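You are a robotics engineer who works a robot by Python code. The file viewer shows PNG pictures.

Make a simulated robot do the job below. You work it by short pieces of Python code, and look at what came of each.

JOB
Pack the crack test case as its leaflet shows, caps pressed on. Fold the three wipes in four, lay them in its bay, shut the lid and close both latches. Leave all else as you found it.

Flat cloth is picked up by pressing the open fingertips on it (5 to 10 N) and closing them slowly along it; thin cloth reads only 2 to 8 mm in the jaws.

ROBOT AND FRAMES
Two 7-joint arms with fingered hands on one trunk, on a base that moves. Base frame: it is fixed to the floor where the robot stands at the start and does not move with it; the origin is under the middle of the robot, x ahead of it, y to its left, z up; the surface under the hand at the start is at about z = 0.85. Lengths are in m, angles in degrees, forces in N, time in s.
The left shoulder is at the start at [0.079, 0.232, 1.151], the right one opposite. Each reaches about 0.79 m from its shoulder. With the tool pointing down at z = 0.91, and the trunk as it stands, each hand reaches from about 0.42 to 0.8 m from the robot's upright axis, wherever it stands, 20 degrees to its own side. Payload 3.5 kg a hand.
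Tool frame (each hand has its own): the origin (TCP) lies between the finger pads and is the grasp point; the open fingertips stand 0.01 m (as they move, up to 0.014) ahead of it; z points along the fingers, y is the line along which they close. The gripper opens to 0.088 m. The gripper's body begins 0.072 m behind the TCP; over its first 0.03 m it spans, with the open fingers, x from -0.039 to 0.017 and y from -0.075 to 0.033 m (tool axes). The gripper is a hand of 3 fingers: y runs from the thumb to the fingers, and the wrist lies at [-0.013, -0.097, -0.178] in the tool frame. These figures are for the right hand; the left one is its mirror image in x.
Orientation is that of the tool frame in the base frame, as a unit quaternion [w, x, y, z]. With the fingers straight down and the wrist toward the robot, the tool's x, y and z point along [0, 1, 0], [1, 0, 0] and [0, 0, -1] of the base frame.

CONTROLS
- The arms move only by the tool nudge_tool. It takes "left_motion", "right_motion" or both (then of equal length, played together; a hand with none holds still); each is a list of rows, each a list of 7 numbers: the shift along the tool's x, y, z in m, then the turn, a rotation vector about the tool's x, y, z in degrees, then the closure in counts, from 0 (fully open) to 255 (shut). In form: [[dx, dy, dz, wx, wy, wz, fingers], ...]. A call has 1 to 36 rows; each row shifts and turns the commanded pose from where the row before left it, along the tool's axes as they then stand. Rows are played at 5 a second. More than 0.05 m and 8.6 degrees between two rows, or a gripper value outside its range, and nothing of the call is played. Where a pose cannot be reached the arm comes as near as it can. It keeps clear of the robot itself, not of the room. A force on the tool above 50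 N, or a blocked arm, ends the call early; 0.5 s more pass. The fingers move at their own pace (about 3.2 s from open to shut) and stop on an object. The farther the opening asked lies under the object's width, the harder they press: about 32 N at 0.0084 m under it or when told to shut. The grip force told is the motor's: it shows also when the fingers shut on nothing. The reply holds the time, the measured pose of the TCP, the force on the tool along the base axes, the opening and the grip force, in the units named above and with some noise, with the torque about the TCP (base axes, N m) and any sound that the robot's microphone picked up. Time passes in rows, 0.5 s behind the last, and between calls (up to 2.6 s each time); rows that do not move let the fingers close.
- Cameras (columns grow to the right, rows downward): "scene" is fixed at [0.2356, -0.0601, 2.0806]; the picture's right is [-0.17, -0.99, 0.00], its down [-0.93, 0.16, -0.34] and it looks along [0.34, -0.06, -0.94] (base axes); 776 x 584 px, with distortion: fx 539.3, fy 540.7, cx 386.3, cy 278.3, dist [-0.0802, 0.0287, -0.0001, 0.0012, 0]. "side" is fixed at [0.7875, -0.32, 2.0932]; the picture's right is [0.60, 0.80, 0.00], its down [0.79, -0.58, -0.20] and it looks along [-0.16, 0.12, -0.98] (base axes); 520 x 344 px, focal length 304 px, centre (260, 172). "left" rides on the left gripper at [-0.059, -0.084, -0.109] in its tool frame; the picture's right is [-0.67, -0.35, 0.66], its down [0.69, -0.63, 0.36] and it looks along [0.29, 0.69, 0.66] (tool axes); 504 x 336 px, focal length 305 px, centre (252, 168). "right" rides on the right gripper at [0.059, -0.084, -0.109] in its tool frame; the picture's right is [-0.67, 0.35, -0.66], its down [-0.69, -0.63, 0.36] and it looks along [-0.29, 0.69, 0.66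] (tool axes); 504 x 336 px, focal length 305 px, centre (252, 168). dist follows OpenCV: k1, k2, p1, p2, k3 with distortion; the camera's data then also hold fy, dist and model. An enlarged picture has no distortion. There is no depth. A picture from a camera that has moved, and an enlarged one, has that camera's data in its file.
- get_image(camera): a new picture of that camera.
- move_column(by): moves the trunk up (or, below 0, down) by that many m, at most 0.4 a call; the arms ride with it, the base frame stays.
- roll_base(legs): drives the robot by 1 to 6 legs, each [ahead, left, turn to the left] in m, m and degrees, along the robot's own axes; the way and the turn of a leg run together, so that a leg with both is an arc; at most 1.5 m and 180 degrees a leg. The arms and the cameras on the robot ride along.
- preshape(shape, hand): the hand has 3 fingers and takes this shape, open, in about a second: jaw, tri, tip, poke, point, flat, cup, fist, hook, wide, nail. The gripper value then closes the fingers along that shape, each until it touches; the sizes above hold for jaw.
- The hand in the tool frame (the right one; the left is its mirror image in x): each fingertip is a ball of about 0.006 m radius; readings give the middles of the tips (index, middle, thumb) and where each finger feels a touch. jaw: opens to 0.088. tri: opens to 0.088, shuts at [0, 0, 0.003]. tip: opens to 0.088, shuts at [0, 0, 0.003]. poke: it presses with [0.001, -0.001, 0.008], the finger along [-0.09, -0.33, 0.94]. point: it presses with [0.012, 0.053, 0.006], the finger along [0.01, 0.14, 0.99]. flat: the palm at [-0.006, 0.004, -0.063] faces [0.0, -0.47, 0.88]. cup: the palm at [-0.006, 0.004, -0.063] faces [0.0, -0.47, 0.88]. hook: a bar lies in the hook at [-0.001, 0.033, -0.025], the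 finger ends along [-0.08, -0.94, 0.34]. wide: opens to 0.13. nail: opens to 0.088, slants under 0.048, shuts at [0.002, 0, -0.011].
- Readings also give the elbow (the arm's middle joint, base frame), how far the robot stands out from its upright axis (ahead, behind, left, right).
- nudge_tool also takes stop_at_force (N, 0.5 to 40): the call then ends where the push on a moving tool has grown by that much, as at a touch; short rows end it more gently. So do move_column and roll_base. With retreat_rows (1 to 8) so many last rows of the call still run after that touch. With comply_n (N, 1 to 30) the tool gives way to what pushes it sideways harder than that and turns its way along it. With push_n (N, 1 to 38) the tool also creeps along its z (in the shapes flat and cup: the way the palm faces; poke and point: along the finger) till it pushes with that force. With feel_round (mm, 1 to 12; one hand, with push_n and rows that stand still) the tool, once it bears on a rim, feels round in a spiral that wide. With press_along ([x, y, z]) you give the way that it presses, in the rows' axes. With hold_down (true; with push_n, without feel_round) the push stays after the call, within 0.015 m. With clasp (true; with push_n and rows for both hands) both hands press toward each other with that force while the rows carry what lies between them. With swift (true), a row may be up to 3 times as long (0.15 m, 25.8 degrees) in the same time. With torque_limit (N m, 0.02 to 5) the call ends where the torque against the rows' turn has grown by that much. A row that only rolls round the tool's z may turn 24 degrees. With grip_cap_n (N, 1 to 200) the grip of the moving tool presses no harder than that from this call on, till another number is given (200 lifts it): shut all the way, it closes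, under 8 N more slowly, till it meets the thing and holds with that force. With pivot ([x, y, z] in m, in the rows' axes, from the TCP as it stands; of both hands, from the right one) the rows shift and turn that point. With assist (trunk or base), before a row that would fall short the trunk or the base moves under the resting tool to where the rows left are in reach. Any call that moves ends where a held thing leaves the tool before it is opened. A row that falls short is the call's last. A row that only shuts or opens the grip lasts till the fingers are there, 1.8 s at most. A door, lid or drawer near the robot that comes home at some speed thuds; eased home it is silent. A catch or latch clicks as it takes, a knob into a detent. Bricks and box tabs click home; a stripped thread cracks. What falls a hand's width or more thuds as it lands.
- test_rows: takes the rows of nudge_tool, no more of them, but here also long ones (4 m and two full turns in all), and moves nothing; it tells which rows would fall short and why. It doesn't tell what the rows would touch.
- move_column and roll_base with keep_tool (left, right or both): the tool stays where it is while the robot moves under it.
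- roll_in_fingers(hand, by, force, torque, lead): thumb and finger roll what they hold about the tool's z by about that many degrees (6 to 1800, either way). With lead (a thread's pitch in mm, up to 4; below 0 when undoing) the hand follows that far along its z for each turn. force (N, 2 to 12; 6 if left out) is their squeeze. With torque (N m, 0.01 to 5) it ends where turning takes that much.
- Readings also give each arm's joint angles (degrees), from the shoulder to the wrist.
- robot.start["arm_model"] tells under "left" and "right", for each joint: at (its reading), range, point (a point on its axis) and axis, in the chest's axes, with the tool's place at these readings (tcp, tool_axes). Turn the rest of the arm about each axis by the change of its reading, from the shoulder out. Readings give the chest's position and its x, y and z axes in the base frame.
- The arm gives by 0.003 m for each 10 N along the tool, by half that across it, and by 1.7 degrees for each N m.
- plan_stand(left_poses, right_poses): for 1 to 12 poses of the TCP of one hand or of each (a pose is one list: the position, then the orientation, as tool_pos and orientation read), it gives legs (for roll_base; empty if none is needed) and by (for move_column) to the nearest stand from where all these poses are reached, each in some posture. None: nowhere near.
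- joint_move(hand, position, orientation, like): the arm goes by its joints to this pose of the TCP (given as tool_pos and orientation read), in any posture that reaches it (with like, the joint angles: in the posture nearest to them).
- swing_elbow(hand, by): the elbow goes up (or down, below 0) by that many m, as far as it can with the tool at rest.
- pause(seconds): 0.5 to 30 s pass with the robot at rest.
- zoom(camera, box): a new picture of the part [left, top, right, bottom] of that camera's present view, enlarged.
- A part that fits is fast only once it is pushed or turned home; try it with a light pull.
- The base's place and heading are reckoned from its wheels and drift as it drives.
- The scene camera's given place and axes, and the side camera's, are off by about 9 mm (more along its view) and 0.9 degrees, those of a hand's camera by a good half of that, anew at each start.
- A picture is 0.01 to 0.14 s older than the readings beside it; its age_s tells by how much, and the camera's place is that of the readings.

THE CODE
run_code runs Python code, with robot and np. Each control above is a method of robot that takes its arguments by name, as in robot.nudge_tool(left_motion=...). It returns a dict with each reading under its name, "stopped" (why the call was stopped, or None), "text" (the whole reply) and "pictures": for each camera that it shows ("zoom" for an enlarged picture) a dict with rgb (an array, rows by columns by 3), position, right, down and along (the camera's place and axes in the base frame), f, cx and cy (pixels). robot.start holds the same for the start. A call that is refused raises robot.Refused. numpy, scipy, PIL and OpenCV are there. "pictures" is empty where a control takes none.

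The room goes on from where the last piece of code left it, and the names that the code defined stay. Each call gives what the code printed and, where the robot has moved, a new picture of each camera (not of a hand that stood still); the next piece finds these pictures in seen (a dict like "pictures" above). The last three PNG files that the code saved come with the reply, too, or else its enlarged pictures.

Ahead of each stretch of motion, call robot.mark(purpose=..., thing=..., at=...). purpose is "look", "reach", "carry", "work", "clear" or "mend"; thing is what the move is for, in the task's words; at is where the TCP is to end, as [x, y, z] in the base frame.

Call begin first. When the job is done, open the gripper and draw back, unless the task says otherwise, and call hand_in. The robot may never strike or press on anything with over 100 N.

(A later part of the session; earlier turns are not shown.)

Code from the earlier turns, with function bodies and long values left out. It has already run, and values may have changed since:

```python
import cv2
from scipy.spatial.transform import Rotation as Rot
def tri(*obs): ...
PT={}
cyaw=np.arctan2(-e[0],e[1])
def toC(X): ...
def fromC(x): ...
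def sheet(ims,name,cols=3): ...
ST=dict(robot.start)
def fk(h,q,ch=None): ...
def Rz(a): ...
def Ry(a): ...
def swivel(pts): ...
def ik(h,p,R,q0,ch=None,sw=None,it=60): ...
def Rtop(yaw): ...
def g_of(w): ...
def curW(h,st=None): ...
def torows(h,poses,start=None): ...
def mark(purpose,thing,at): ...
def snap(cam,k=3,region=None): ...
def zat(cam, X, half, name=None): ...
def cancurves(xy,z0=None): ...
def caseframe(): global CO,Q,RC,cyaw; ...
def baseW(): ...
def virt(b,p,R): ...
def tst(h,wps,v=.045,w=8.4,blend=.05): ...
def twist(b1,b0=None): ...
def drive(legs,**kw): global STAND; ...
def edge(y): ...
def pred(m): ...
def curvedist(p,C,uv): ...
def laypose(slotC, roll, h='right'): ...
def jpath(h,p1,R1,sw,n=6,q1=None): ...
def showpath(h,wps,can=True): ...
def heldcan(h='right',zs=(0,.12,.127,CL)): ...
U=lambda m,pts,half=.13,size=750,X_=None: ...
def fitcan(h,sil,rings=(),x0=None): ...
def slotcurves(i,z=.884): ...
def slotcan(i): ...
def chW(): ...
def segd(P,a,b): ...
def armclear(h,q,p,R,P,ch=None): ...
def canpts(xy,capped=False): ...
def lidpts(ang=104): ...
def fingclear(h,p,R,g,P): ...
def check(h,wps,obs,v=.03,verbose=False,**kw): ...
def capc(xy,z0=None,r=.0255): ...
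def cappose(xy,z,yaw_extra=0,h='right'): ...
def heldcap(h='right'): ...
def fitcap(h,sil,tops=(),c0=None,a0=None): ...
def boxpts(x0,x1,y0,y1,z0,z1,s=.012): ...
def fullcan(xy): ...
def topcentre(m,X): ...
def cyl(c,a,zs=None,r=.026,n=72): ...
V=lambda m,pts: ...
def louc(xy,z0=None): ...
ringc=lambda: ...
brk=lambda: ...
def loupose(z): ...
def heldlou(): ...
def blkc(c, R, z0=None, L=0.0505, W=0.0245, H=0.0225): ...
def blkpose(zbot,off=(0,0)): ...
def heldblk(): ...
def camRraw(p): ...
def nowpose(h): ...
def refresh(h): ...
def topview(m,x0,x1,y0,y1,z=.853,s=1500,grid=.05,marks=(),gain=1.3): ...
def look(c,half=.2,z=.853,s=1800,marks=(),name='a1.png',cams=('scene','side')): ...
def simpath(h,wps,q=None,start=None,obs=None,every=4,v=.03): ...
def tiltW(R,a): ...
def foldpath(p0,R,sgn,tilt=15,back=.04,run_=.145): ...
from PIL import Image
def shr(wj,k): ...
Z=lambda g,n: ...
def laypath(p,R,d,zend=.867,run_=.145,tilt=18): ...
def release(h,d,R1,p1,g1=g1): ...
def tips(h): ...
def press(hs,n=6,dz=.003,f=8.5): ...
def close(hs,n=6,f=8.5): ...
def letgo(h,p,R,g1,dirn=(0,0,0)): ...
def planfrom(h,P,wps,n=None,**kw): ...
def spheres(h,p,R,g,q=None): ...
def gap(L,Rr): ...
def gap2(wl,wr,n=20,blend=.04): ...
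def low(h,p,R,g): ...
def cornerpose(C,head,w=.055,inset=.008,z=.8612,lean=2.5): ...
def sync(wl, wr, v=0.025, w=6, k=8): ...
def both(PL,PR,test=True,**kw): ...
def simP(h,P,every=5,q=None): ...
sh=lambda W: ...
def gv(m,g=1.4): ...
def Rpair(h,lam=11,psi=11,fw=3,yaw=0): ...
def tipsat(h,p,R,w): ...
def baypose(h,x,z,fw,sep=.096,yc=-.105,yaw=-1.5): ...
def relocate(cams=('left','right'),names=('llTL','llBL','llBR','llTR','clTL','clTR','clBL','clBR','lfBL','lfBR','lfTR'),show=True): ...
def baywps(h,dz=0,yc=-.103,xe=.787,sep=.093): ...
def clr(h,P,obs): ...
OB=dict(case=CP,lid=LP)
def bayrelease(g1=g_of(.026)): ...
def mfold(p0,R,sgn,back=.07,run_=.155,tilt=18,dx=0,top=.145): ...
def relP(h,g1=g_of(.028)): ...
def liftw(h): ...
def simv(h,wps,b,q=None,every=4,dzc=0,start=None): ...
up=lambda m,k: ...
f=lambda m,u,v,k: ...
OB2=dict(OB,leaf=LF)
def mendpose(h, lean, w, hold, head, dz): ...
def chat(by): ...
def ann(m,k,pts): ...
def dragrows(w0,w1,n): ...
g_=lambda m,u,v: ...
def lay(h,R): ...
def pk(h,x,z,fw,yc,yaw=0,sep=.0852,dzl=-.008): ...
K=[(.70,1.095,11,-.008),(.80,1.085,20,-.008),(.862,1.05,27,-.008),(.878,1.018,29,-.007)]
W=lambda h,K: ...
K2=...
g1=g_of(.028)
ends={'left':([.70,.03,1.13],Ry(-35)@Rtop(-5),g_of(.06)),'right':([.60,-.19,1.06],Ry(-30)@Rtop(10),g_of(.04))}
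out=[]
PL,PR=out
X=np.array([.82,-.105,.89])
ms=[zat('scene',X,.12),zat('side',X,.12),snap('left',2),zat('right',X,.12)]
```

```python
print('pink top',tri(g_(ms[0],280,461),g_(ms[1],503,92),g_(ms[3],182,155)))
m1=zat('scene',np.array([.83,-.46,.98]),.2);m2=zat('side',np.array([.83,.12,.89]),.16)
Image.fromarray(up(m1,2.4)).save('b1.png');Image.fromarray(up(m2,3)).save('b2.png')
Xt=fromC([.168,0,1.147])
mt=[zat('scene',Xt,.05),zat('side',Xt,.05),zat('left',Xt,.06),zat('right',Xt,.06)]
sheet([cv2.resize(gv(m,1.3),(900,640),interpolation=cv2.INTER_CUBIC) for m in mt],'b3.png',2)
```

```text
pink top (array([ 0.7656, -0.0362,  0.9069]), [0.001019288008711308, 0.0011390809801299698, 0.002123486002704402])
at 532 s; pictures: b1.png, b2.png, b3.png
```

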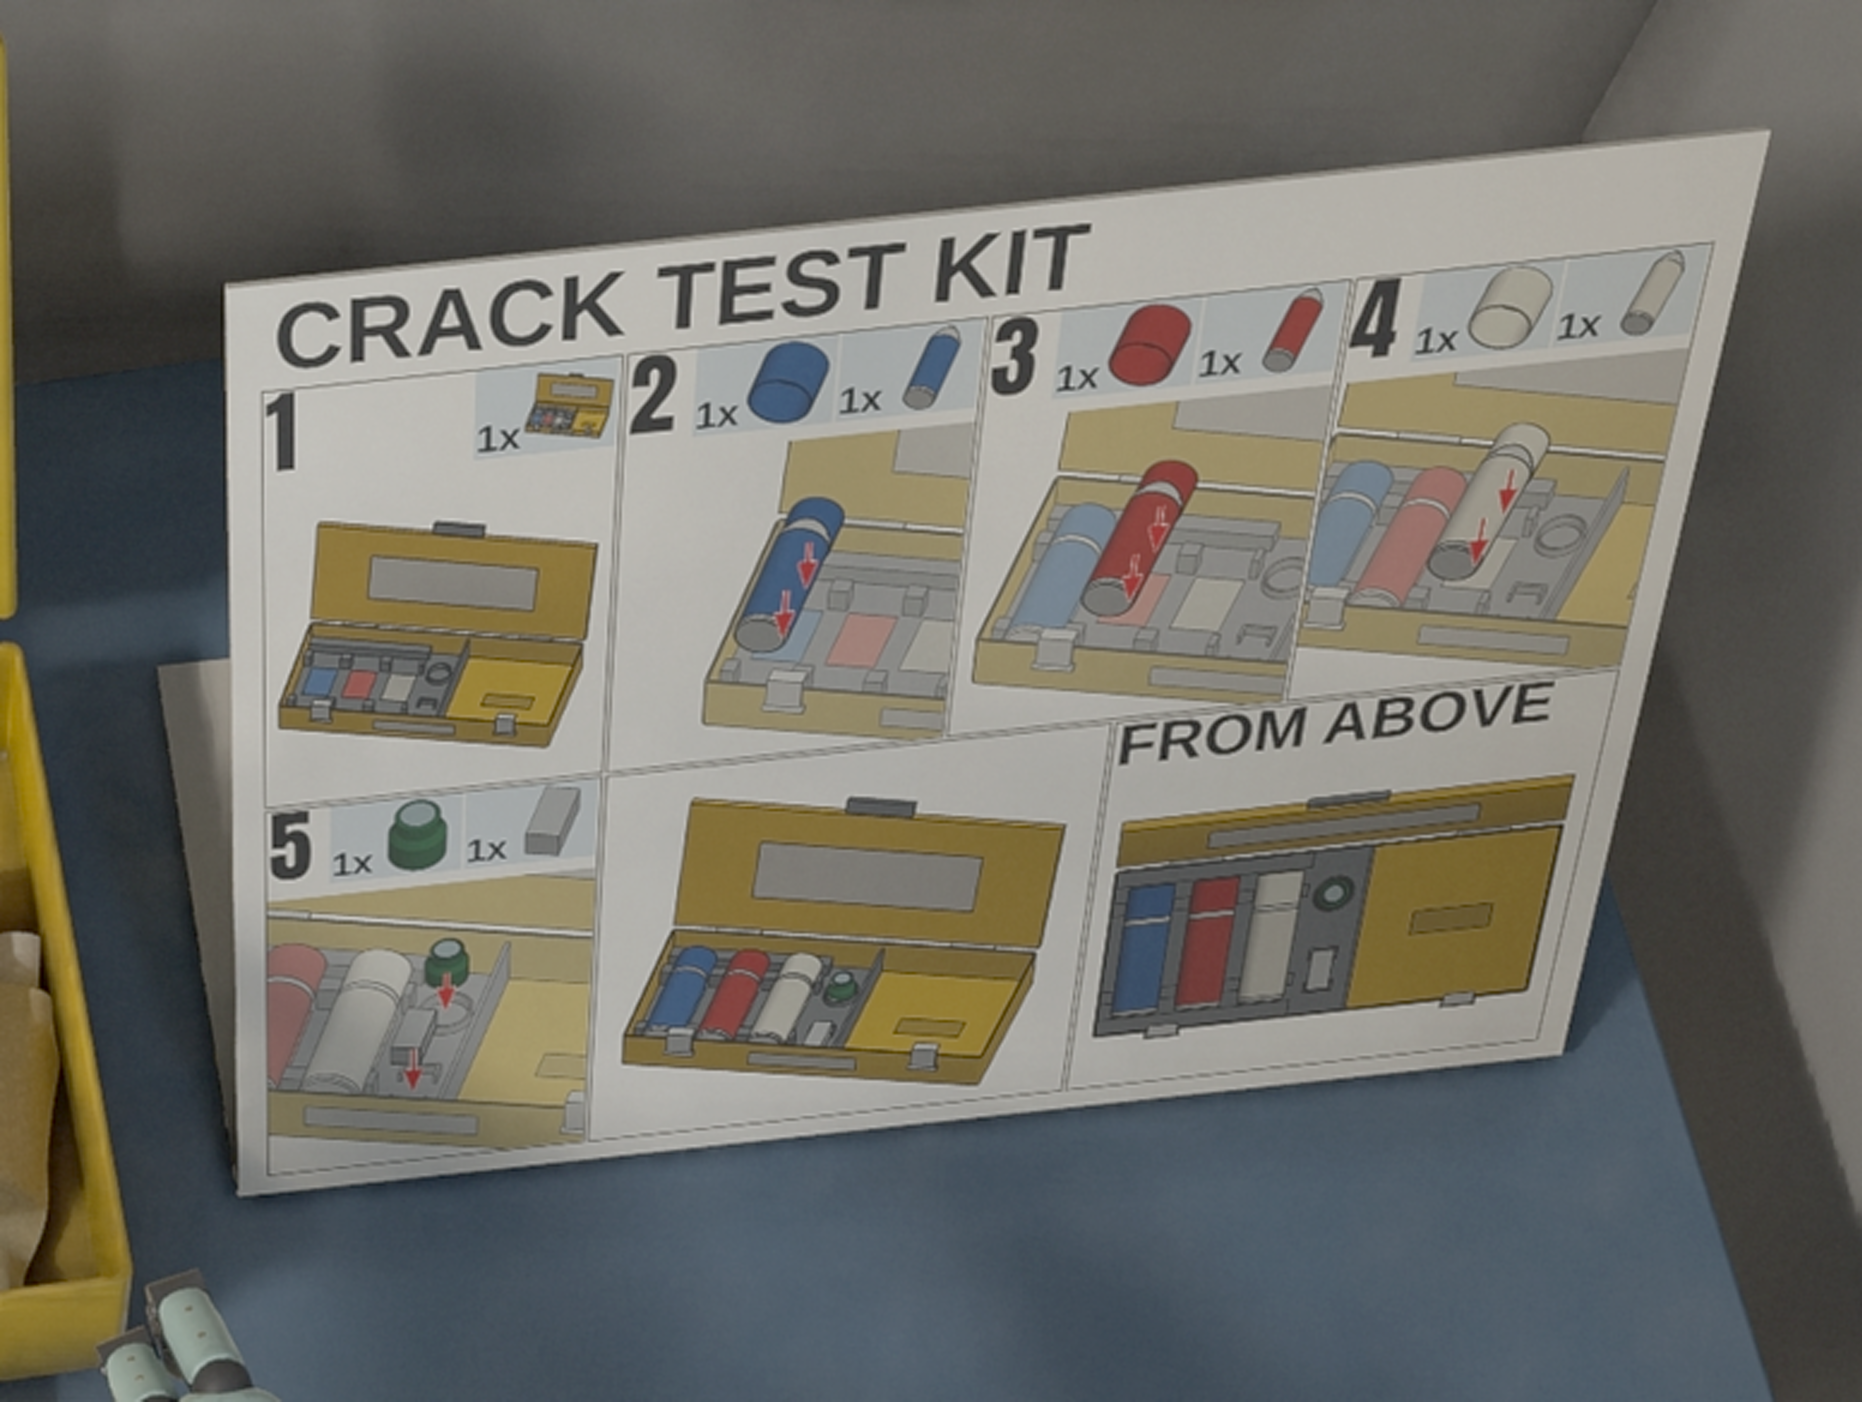

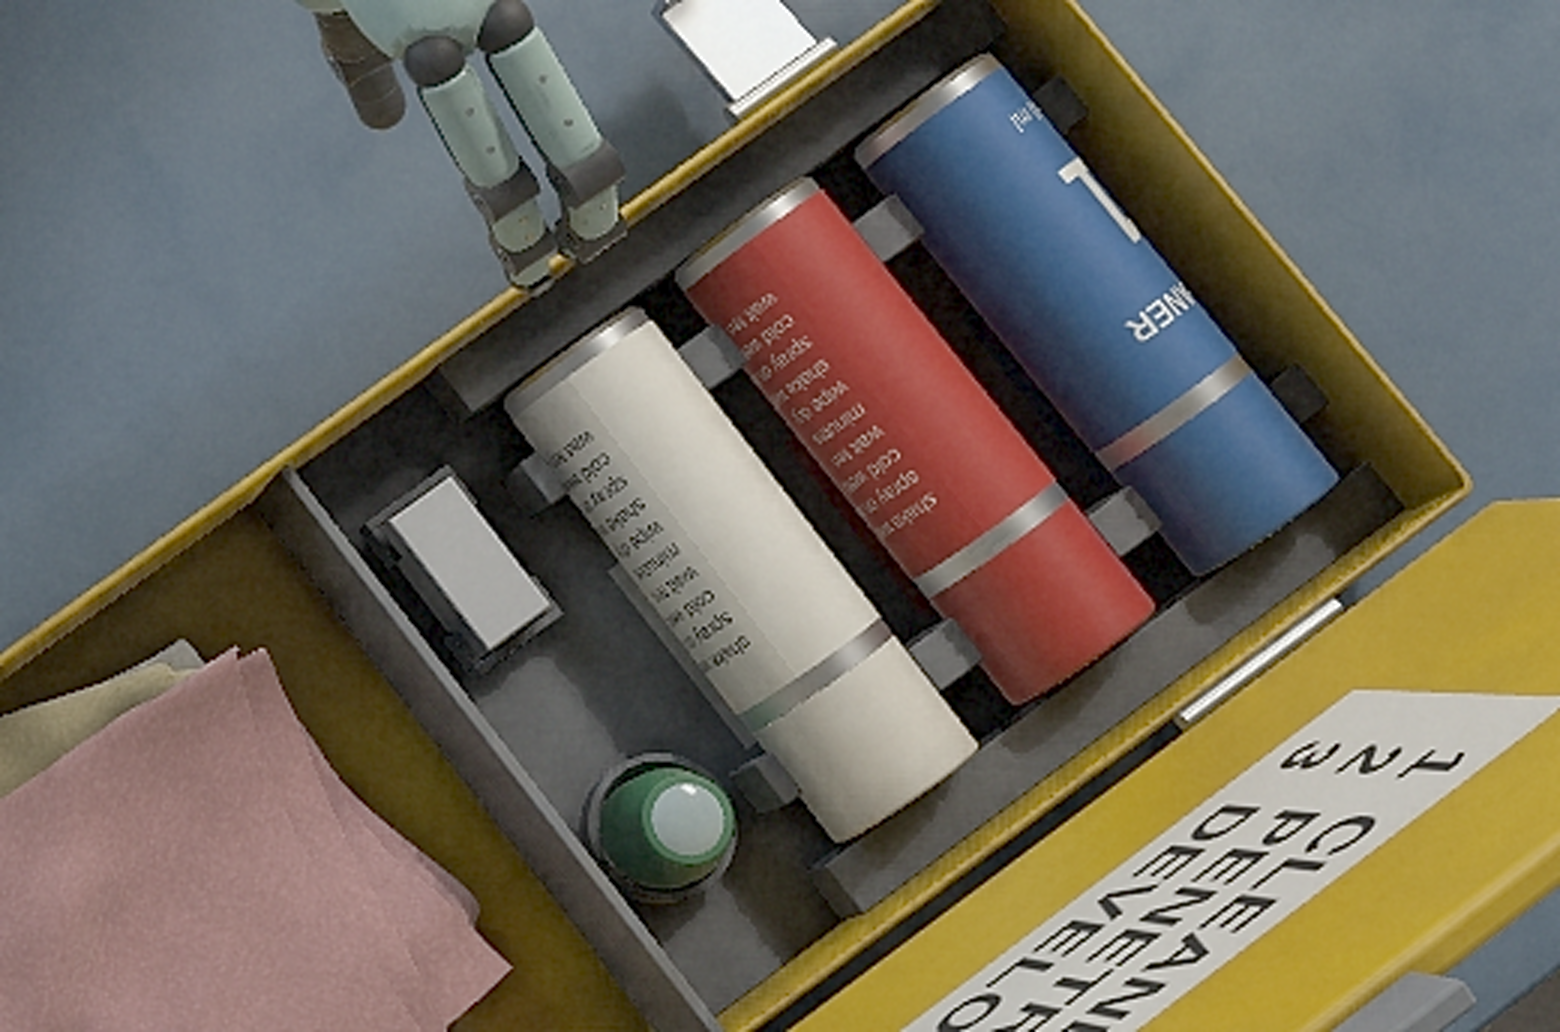

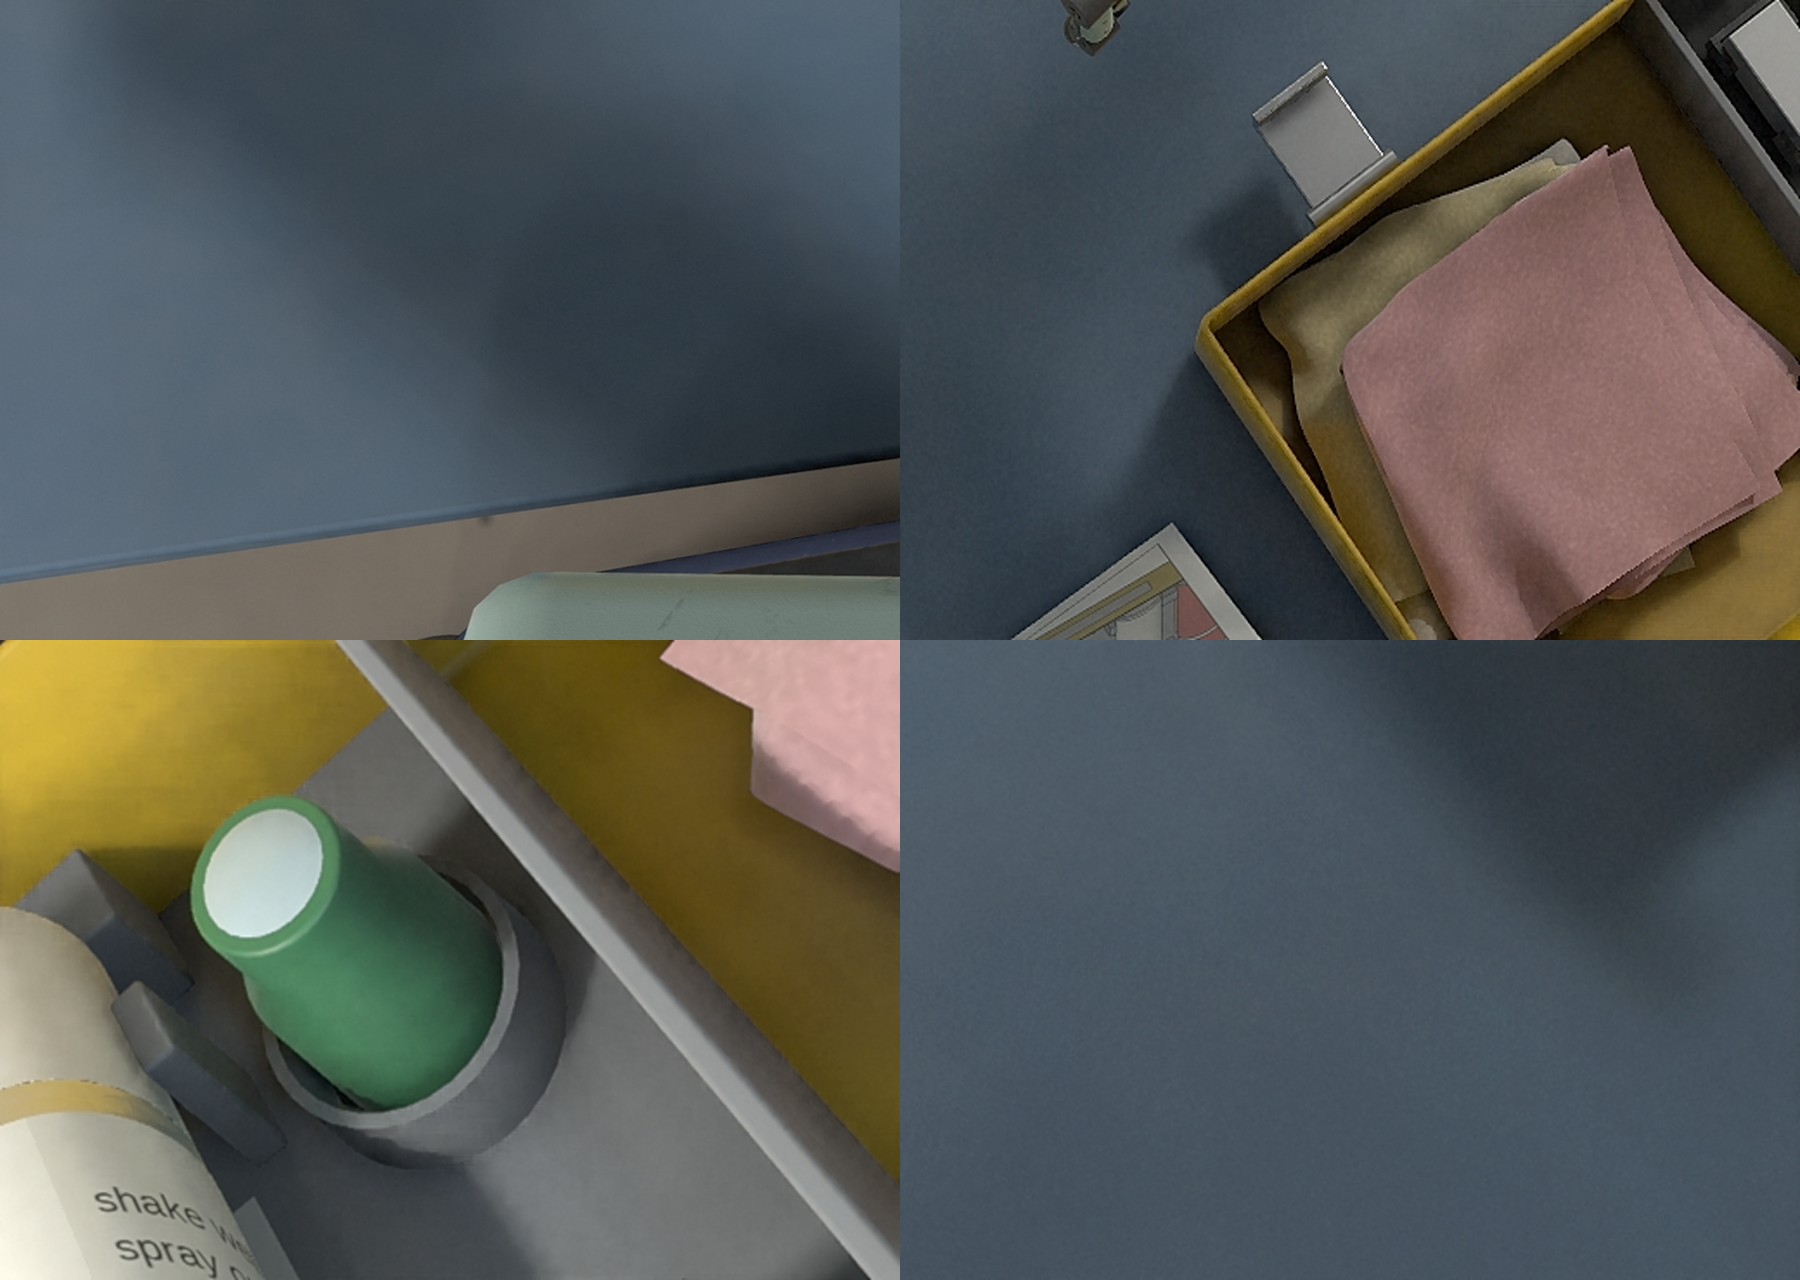

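```python
print(np.degrees(cyaw));RC=Rot.from_euler('z',cyaw).as_matrix()
print(np.abs(lidpts(104)-OB['lid']).max() if lidpts(104).shape==OB['lid'].shape else (OB['lid'].min(0),OB['lid'].max(0)))
Xt=fromC([.168,0,1.147])
mt=[zat('scene',Xt,.05),zat('side',Xt,.05),zat('left',Xt,.07),zat('right',Xt,.07)]
sheet([cv2.resize(gv(m,1.3),(900,640),interpolation=cv2.INTER_CUBIC) for m in mt],'b1.png',2)
```

```text
-1.5554620884904728
0.0010515316331556335
at 532 s; pictures: b1.png
```

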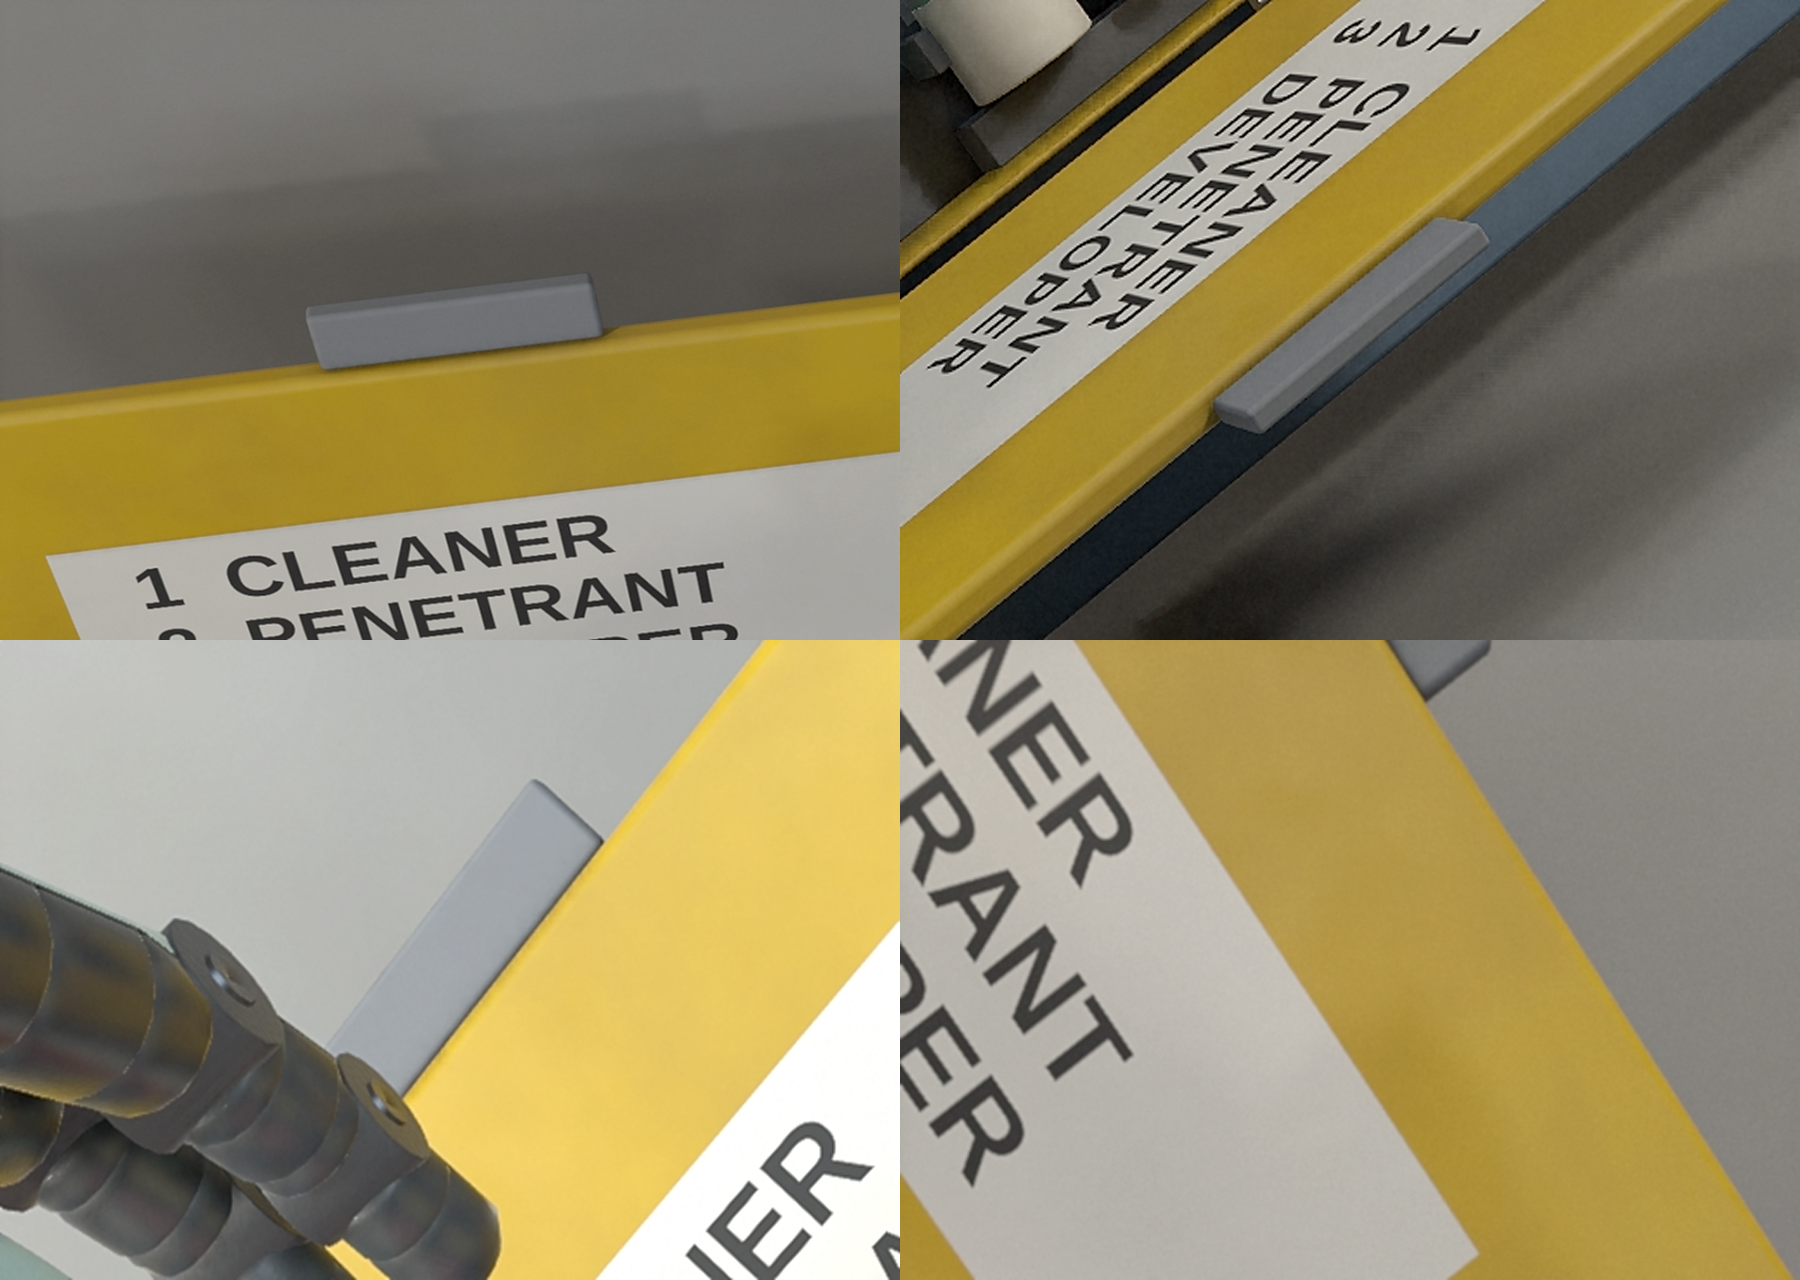

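```python
for nm,o in dict(TIR=[(0,591,281),(1,350,417),(2,533,139)],TOR=[(0,589,274),(1,362,433)],TIL=[(0,308,317),(1,576,223)],TOL=[(0,308,308),(1,590,243)],BIR=[(0,604,334),(1,315,403),(2,604,203)],BIL=[(0,325,369),(1,542,217)]).items():
    X_,er=tri(*[g_(mt[i],u,v) for i,u,v in o]);print(nm,np.round(toC(X_),4),np.round(er,4))
Xh=fromC([.112,-.15,.92]);Xl=fromC([-.135,-.17,.895])
mh=[zat('scene',Xh,.04),zat('side',Xh,.04),zat('left',Xh,.06),zat('right',Xh,.06)]
sheet([cv2.resize(gv(m,1.3),(900,640),interpolation=cv2.INTER_CUBIC) for m in mh],'b1.png',2)
ml=[zat('scene',Xl,.03),zat('side',Xl,.03),zat('right',Xl,.03),zat('scene',fromC([-.135,.17,.895]),.03)]
sheet([cv2.resize(gv(m,1.3),(900,640),interpolation=cv2.INTER_CUBIC) for m in ml],'b2.png',2)
print({k:np.round(toC(v),4).tolist() for k,v in PT.items() if k.startswith('ll')})
```

```text
TIR [ 0.1692 -0.0436  1.1569] [0.001  0.0008 0.0017]
TOR [ 0.1747 -0.0437  1.1544] [0.0002 0.0002]
TIL [0.1672 0.0434 1.1584] [0.0003 0.0003]
TOL [0.1744 0.0443 1.1546] [0.0002 0.0002]
BIR [ 0.1645 -0.0435  1.1362] [0.0014 0.0001 0.0014]
BIL [0.1642 0.0443 1.1367] [0.0009 0.0009]
{'llBL': [0.126, 0.1496, 0.98], 'llBR': [0.1259, -0.1499, 0.9804], 'llTL': [0.1465, 0.1496, 1.0778], 'llTR': [0.1466, -0.1497, 1.078]}
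at 532 s; pictures: b1.png, b2.png
```

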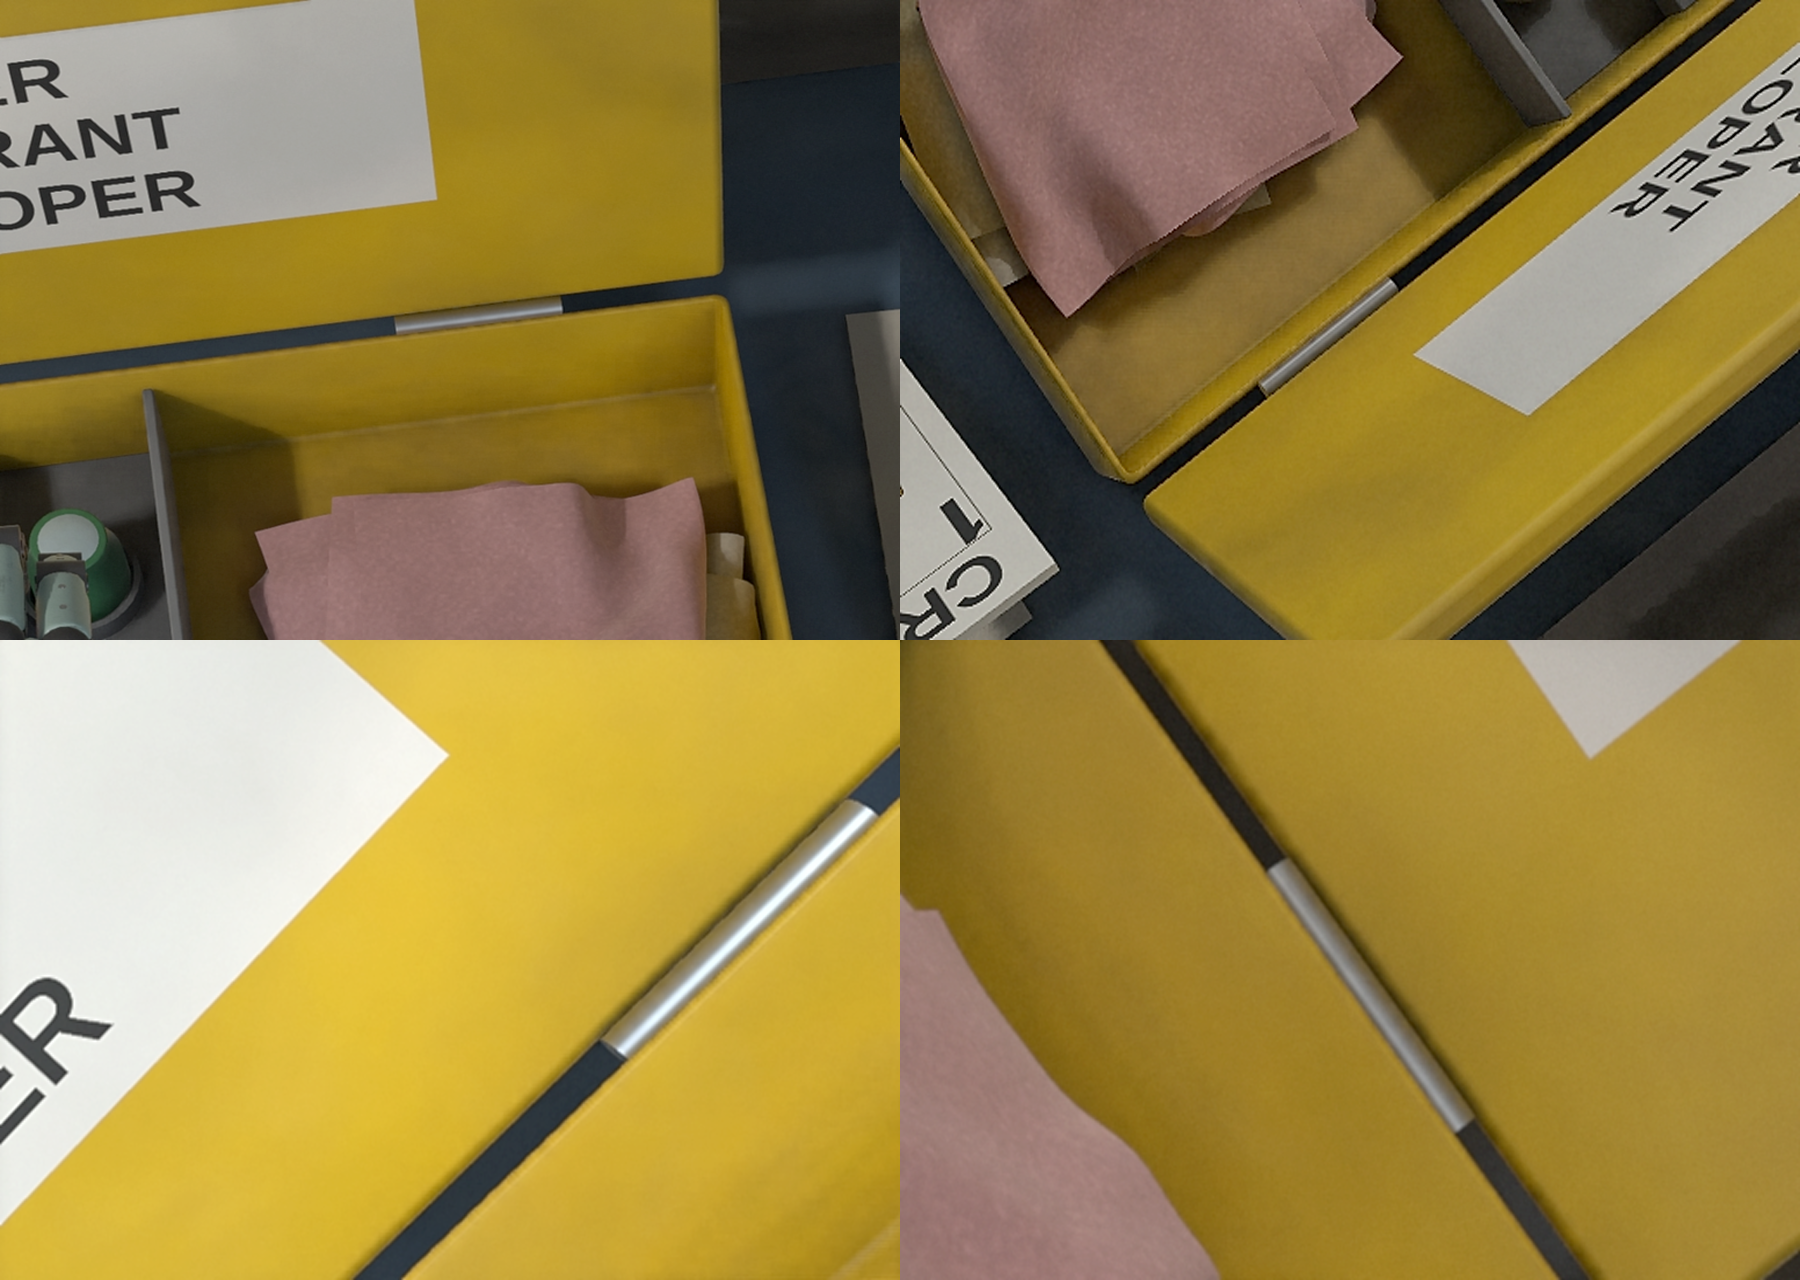

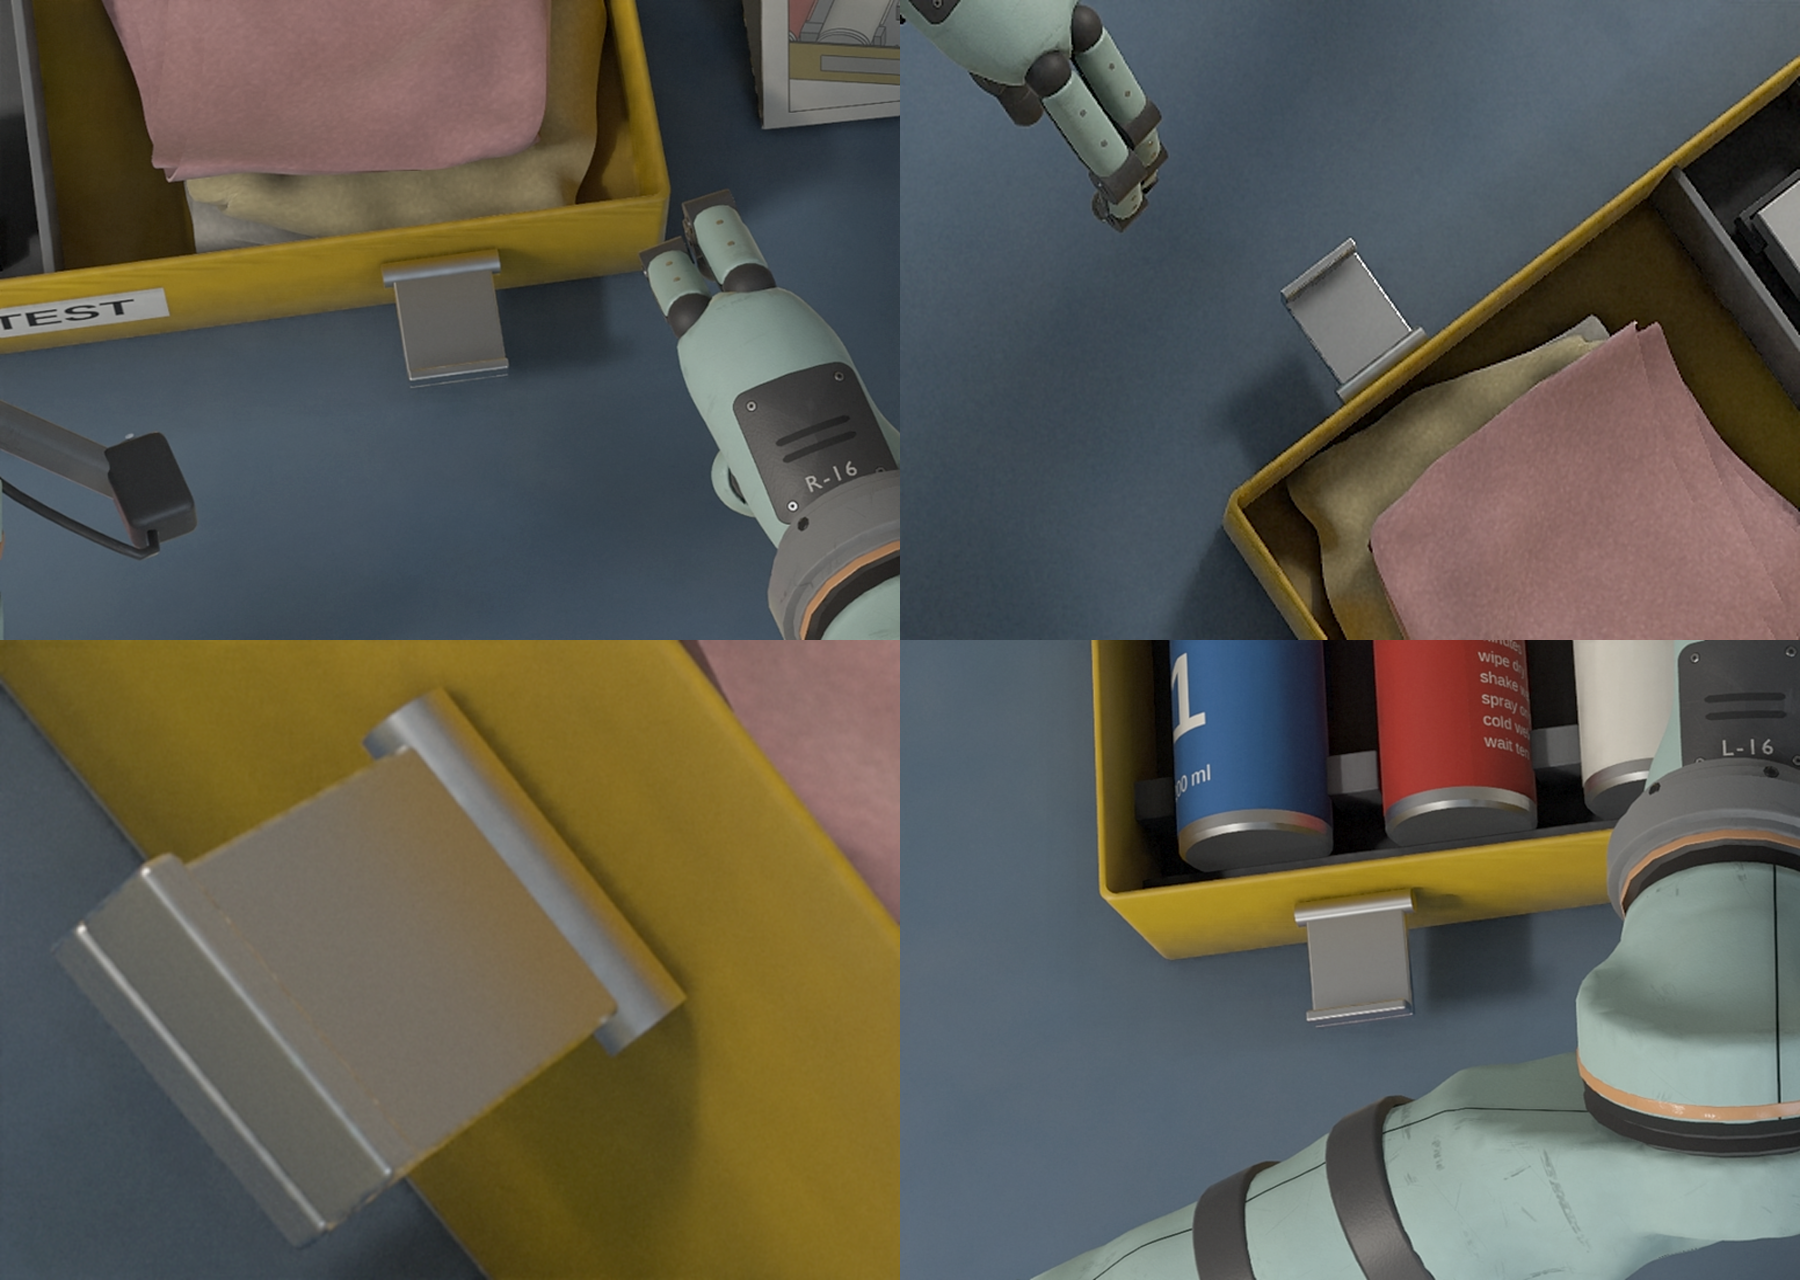

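```python
for nm,o in dict(h1=[(0,396,326),(1,497,287),(2,614,410),(3,378,226)],h2=[(0,563,306),(1,363,388),(2,866,167),(3,565,485)]).items():
    X_,er=tri(*[g_(mh[i],u,v) for i,u,v in o]);print(nm,np.round(toC(X_),4),np.round(er,4))
for nm,o in dict(pinL=[(0,384,277),(1,522,333),(2,400,82)],pinR=[(0,499,261),(1,442,397),(2,650,385)],hookL=[(0,409,369),(1,455,243),(2,155,222)],hookR=[(0,507,361),(1,385,297),(2,395,530)]).items():
    X_,er=tri(*[g_(ml[i],u,v) for i,u,v in o]);print(nm,np.round(toC(X_),4),np.round(er,4))
cp,cR=chW()
def chat(by): return (cp+np.array([-by*.42,0,by*1.09]),cR@Ry(-by*81))
for up_ in(0,.08,.14):
    q=np.array(ST['right_joint angles'],float);p,R=curW('right');pts=fk('right',q,chW())[2];sw=swivel(pts);z0=pts[3][2]
    while pts[3][2]<z0+up_:
        sw-=2;q,ep,er,pts=ik('right',p,R,q,chW(),sw)
    e0=pts[3].copy()
    for by in np.linspace(0,-.15,7): q,ep,er,pts=ik('right',p,R,q,chat(by))
    print(up_,round(sw),np.round(e0,2),np.round(q),np.round(pts[3],3))
```

```text
h1 [ 0.1135 -0.1286  0.9184] [0.0014 0.0003 0.0008 0.001 ]
h2 [ 0.112  -0.1893  0.919 ] [0.0013 0.0004 0.0005 0.001 ]
pinL [-0.115  -0.1489  0.891 ] [0.0017 0.0009 0.0022]
pinR [-0.1143 -0.1883  0.8908] [0.0019 0.0004 0.0019]
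hookL [-0.1553 -0.1517  0.8985] [0.0027 0.0011 0.0029]
hookR [-0.1555 -0.185   0.8965] [0.0021 0.0009 0.0023]
0 -33 [ 0.36 -0.4   0.96] [  85.  -23.   14.  140.   32. -164.   42.] [ 0.457 -0.137  0.904]
0.08 -59 [ 0.4  -0.48  1.05] [  94.   51.  -28.  140.  115. -159.  135.] [ 0.519 -0.454  1.028]
0.14 -73 [ 0.41 -0.5   1.1 ] [  99.   58.  -35.  140.  106. -142.  127.] [ 0.503 -0.477  1.063]
at 532 s; pictures: none, as the robot has not moved
```

```python
HL=np.array([.113,.9187]);CY=np.degrees(cyaw)
def lidP(th,r,n,y):
    a=np.radians(th);return fromC([HL[0]-r*np.cos(a)+n*np.sin(a),y,HL[1]+r*np.sin(a)+n*np.cos(a)])
def lidC(th,X):
    c=toC(X);a=np.radians(th);d=np.array([c[0]-HL[0],c[2]-HL[1]]);return np.array([-d[0]*np.cos(a)+d[1]*np.sin(a),d[0]*np.sin(a)+d[1]*np.cos(a)])
def Rf(fw,yaw): return Rz(yaw+CY)@Ry(-fw)@Rtop(0)
def bytip(h,i,X,R,w):
    T=tipsat(h,np.zeros(3),R,w);t=T[2] if i=='t' else (T[0]+T[1])/2
    return np.array(X)-t
def boxd(rn,r0,r1,n0,n1): return np.hypot(max(r0-rn[0],0,rn[0]-r1),max(n0-rn[1],0,rn[1]-n1))
def segs(h,p,R,w):
    hw=w/2;mx=np.array([1 if h=='right' else -1,1,1]);T=lambda x:p+R@(np.array(x)*mx)
    f_=[T(np.array([0,hw+.006,.003])*(1-t)+np.array([0,hw*.6+.036,-.035])*t) for t in np.linspace(0,1,12)]
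    t_=[T(np.array([0,-hw-.006,.003])*(1-t)+np.array([0,-hw*.5-.026,-.045])*t) for t in np.linspace(0,1,12)]
    return f_,t_
def lidgap(th,p,R,w):
    return [round(min(min(boxd(lidC(th,x),.224,.2455,.005,.013),boxd(lidC(th,x),0,.2245,0,.017)) for x in S_)-.0065,4) for S_ in segs('left',p,R,w)]
YL=.015
def cage(th,fw,w,rf=None,nf=None,rt=None,nt=None,yaw=-8):
    R=Rf(fw,yaw)
    p=bytip('left','f',lidP(th,rf,nf,YL),R,w) if rf else bytip('left','t',lidP(th,rt,nt,YL),R,w)
    T=tipsat('left',p,R,w);print(th,fw,w,'TCP',np.round(p,3),'f',np.round(lidC(th,(T[0]+T[1])/2),3),'t',np.round(lidC(th,T[2]),3),'gap f/t',lidgap(th,p,R,w),'wrist',np.round(p+R@[.013,-.097,-.178],3))
    return p,R,g_of(w)
_=cage(101.8,50,.088,rf=.258,nf=.022);_=cage(101.8,50,.088,rf=.236,nf=.027);_=cage(101.8,50,.08,rf=.234,nf=.0235)
_=cage(90,46,.052,rf=.234,nf=.023);_=cage(78,42,.034,rf=.234,nf=.022);_=cage(65,42,.026,rf=.235,nf=.023)
_=cage(50,44,.024,rt=.232,nt=-.007);_=cage(35,47,.024,rt=.236,nt=-.005);_=cage(20,51,.028,rt=.238,nt=-.006);_=cage(8,55,.032,rt=.238,nt=-.007);_=cage(0,57,.034,rt=.238,nt=-.008)
```

```text
101.8 50 0.088 TCP [0.987 0.052 1.13 ] f [0.258 0.022] t [ 0.17  -0.025] gap f/t [np.float64(0.0087), np.float64(0.0184)] wrist [0.793 0.098 1.17 ]
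101.8 50 0.088 TCP [0.987 0.052 1.108] f [0.236 0.027] t [ 0.148 -0.02 ] gap f/t [np.float64(-0.0027), np.float64(0.0134)] wrist [0.793 0.098 1.148]
101.8 50 0.08 TCP [0.986 0.051 1.11 ] f [0.234 0.023] t [ 0.153 -0.02 ] gap f/t [np.float64(-0.006), np.float64(0.0132)] wrist [0.792 0.097 1.15 ]
90 46 0.052 TCP [0.945 0.051 1.132] f [0.234 0.023] t [ 0.188 -0.021] gap f/t [np.float64(-0.0007), np.float64(0.0148)] wrist [0.755 0.097 1.186]
78 42 0.034 TCP [0.9   0.052 1.139] f [0.234 0.022] t [ 0.211 -0.018] gap f/t [np.float64(0.0022), np.float64(0.0113)] wrist [0.714 0.097 1.206]
65 42 0.026 TCP [0.852 0.053 1.131] f [0.235 0.023] t [ 0.224 -0.013] gap f/t [np.float64(0.0032), np.float64(0.0068)] wrist [0.666 0.097 1.198]
50 44 0.024 TCP [0.803 0.052 1.107] f [0.234 0.029] t [ 0.232 -0.007] gap f/t [np.float64(0.009), np.float64(0.0038)] wrist [0.614 0.097 1.167]
35 47 0.024 TCP [0.761 0.054 1.065] f [0.231 0.031] t [ 0.236 -0.005] gap f/t [np.float64(0.0086), np.float64(0.0035)] wrist [0.569 0.099 1.116]
20 51 0.028 TCP [0.731 0.054 1.012] f [0.225 0.032] t [ 0.238 -0.006] gap f/t [np.float64(0.0083), np.float64(0.004)] wrist [0.537 0.1   1.049]
8 55 0.032 TCP [0.72  0.055 0.965] f [0.218 0.032] t [ 0.238 -0.007] gap f/t [np.float64(0.0087), np.float64(0.0035)] wrist [0.524 0.101 0.987]
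0 57 0.034 TCP [0.719 0.055 0.932] f [0.213 0.031] t [ 0.238 -0.008] gap f/t [np.float64(0.0071), np.float64(0.0034)] wrist [0.522 0.101 0.947]
at 532 s; pictures: none, as the robot has not moved
```

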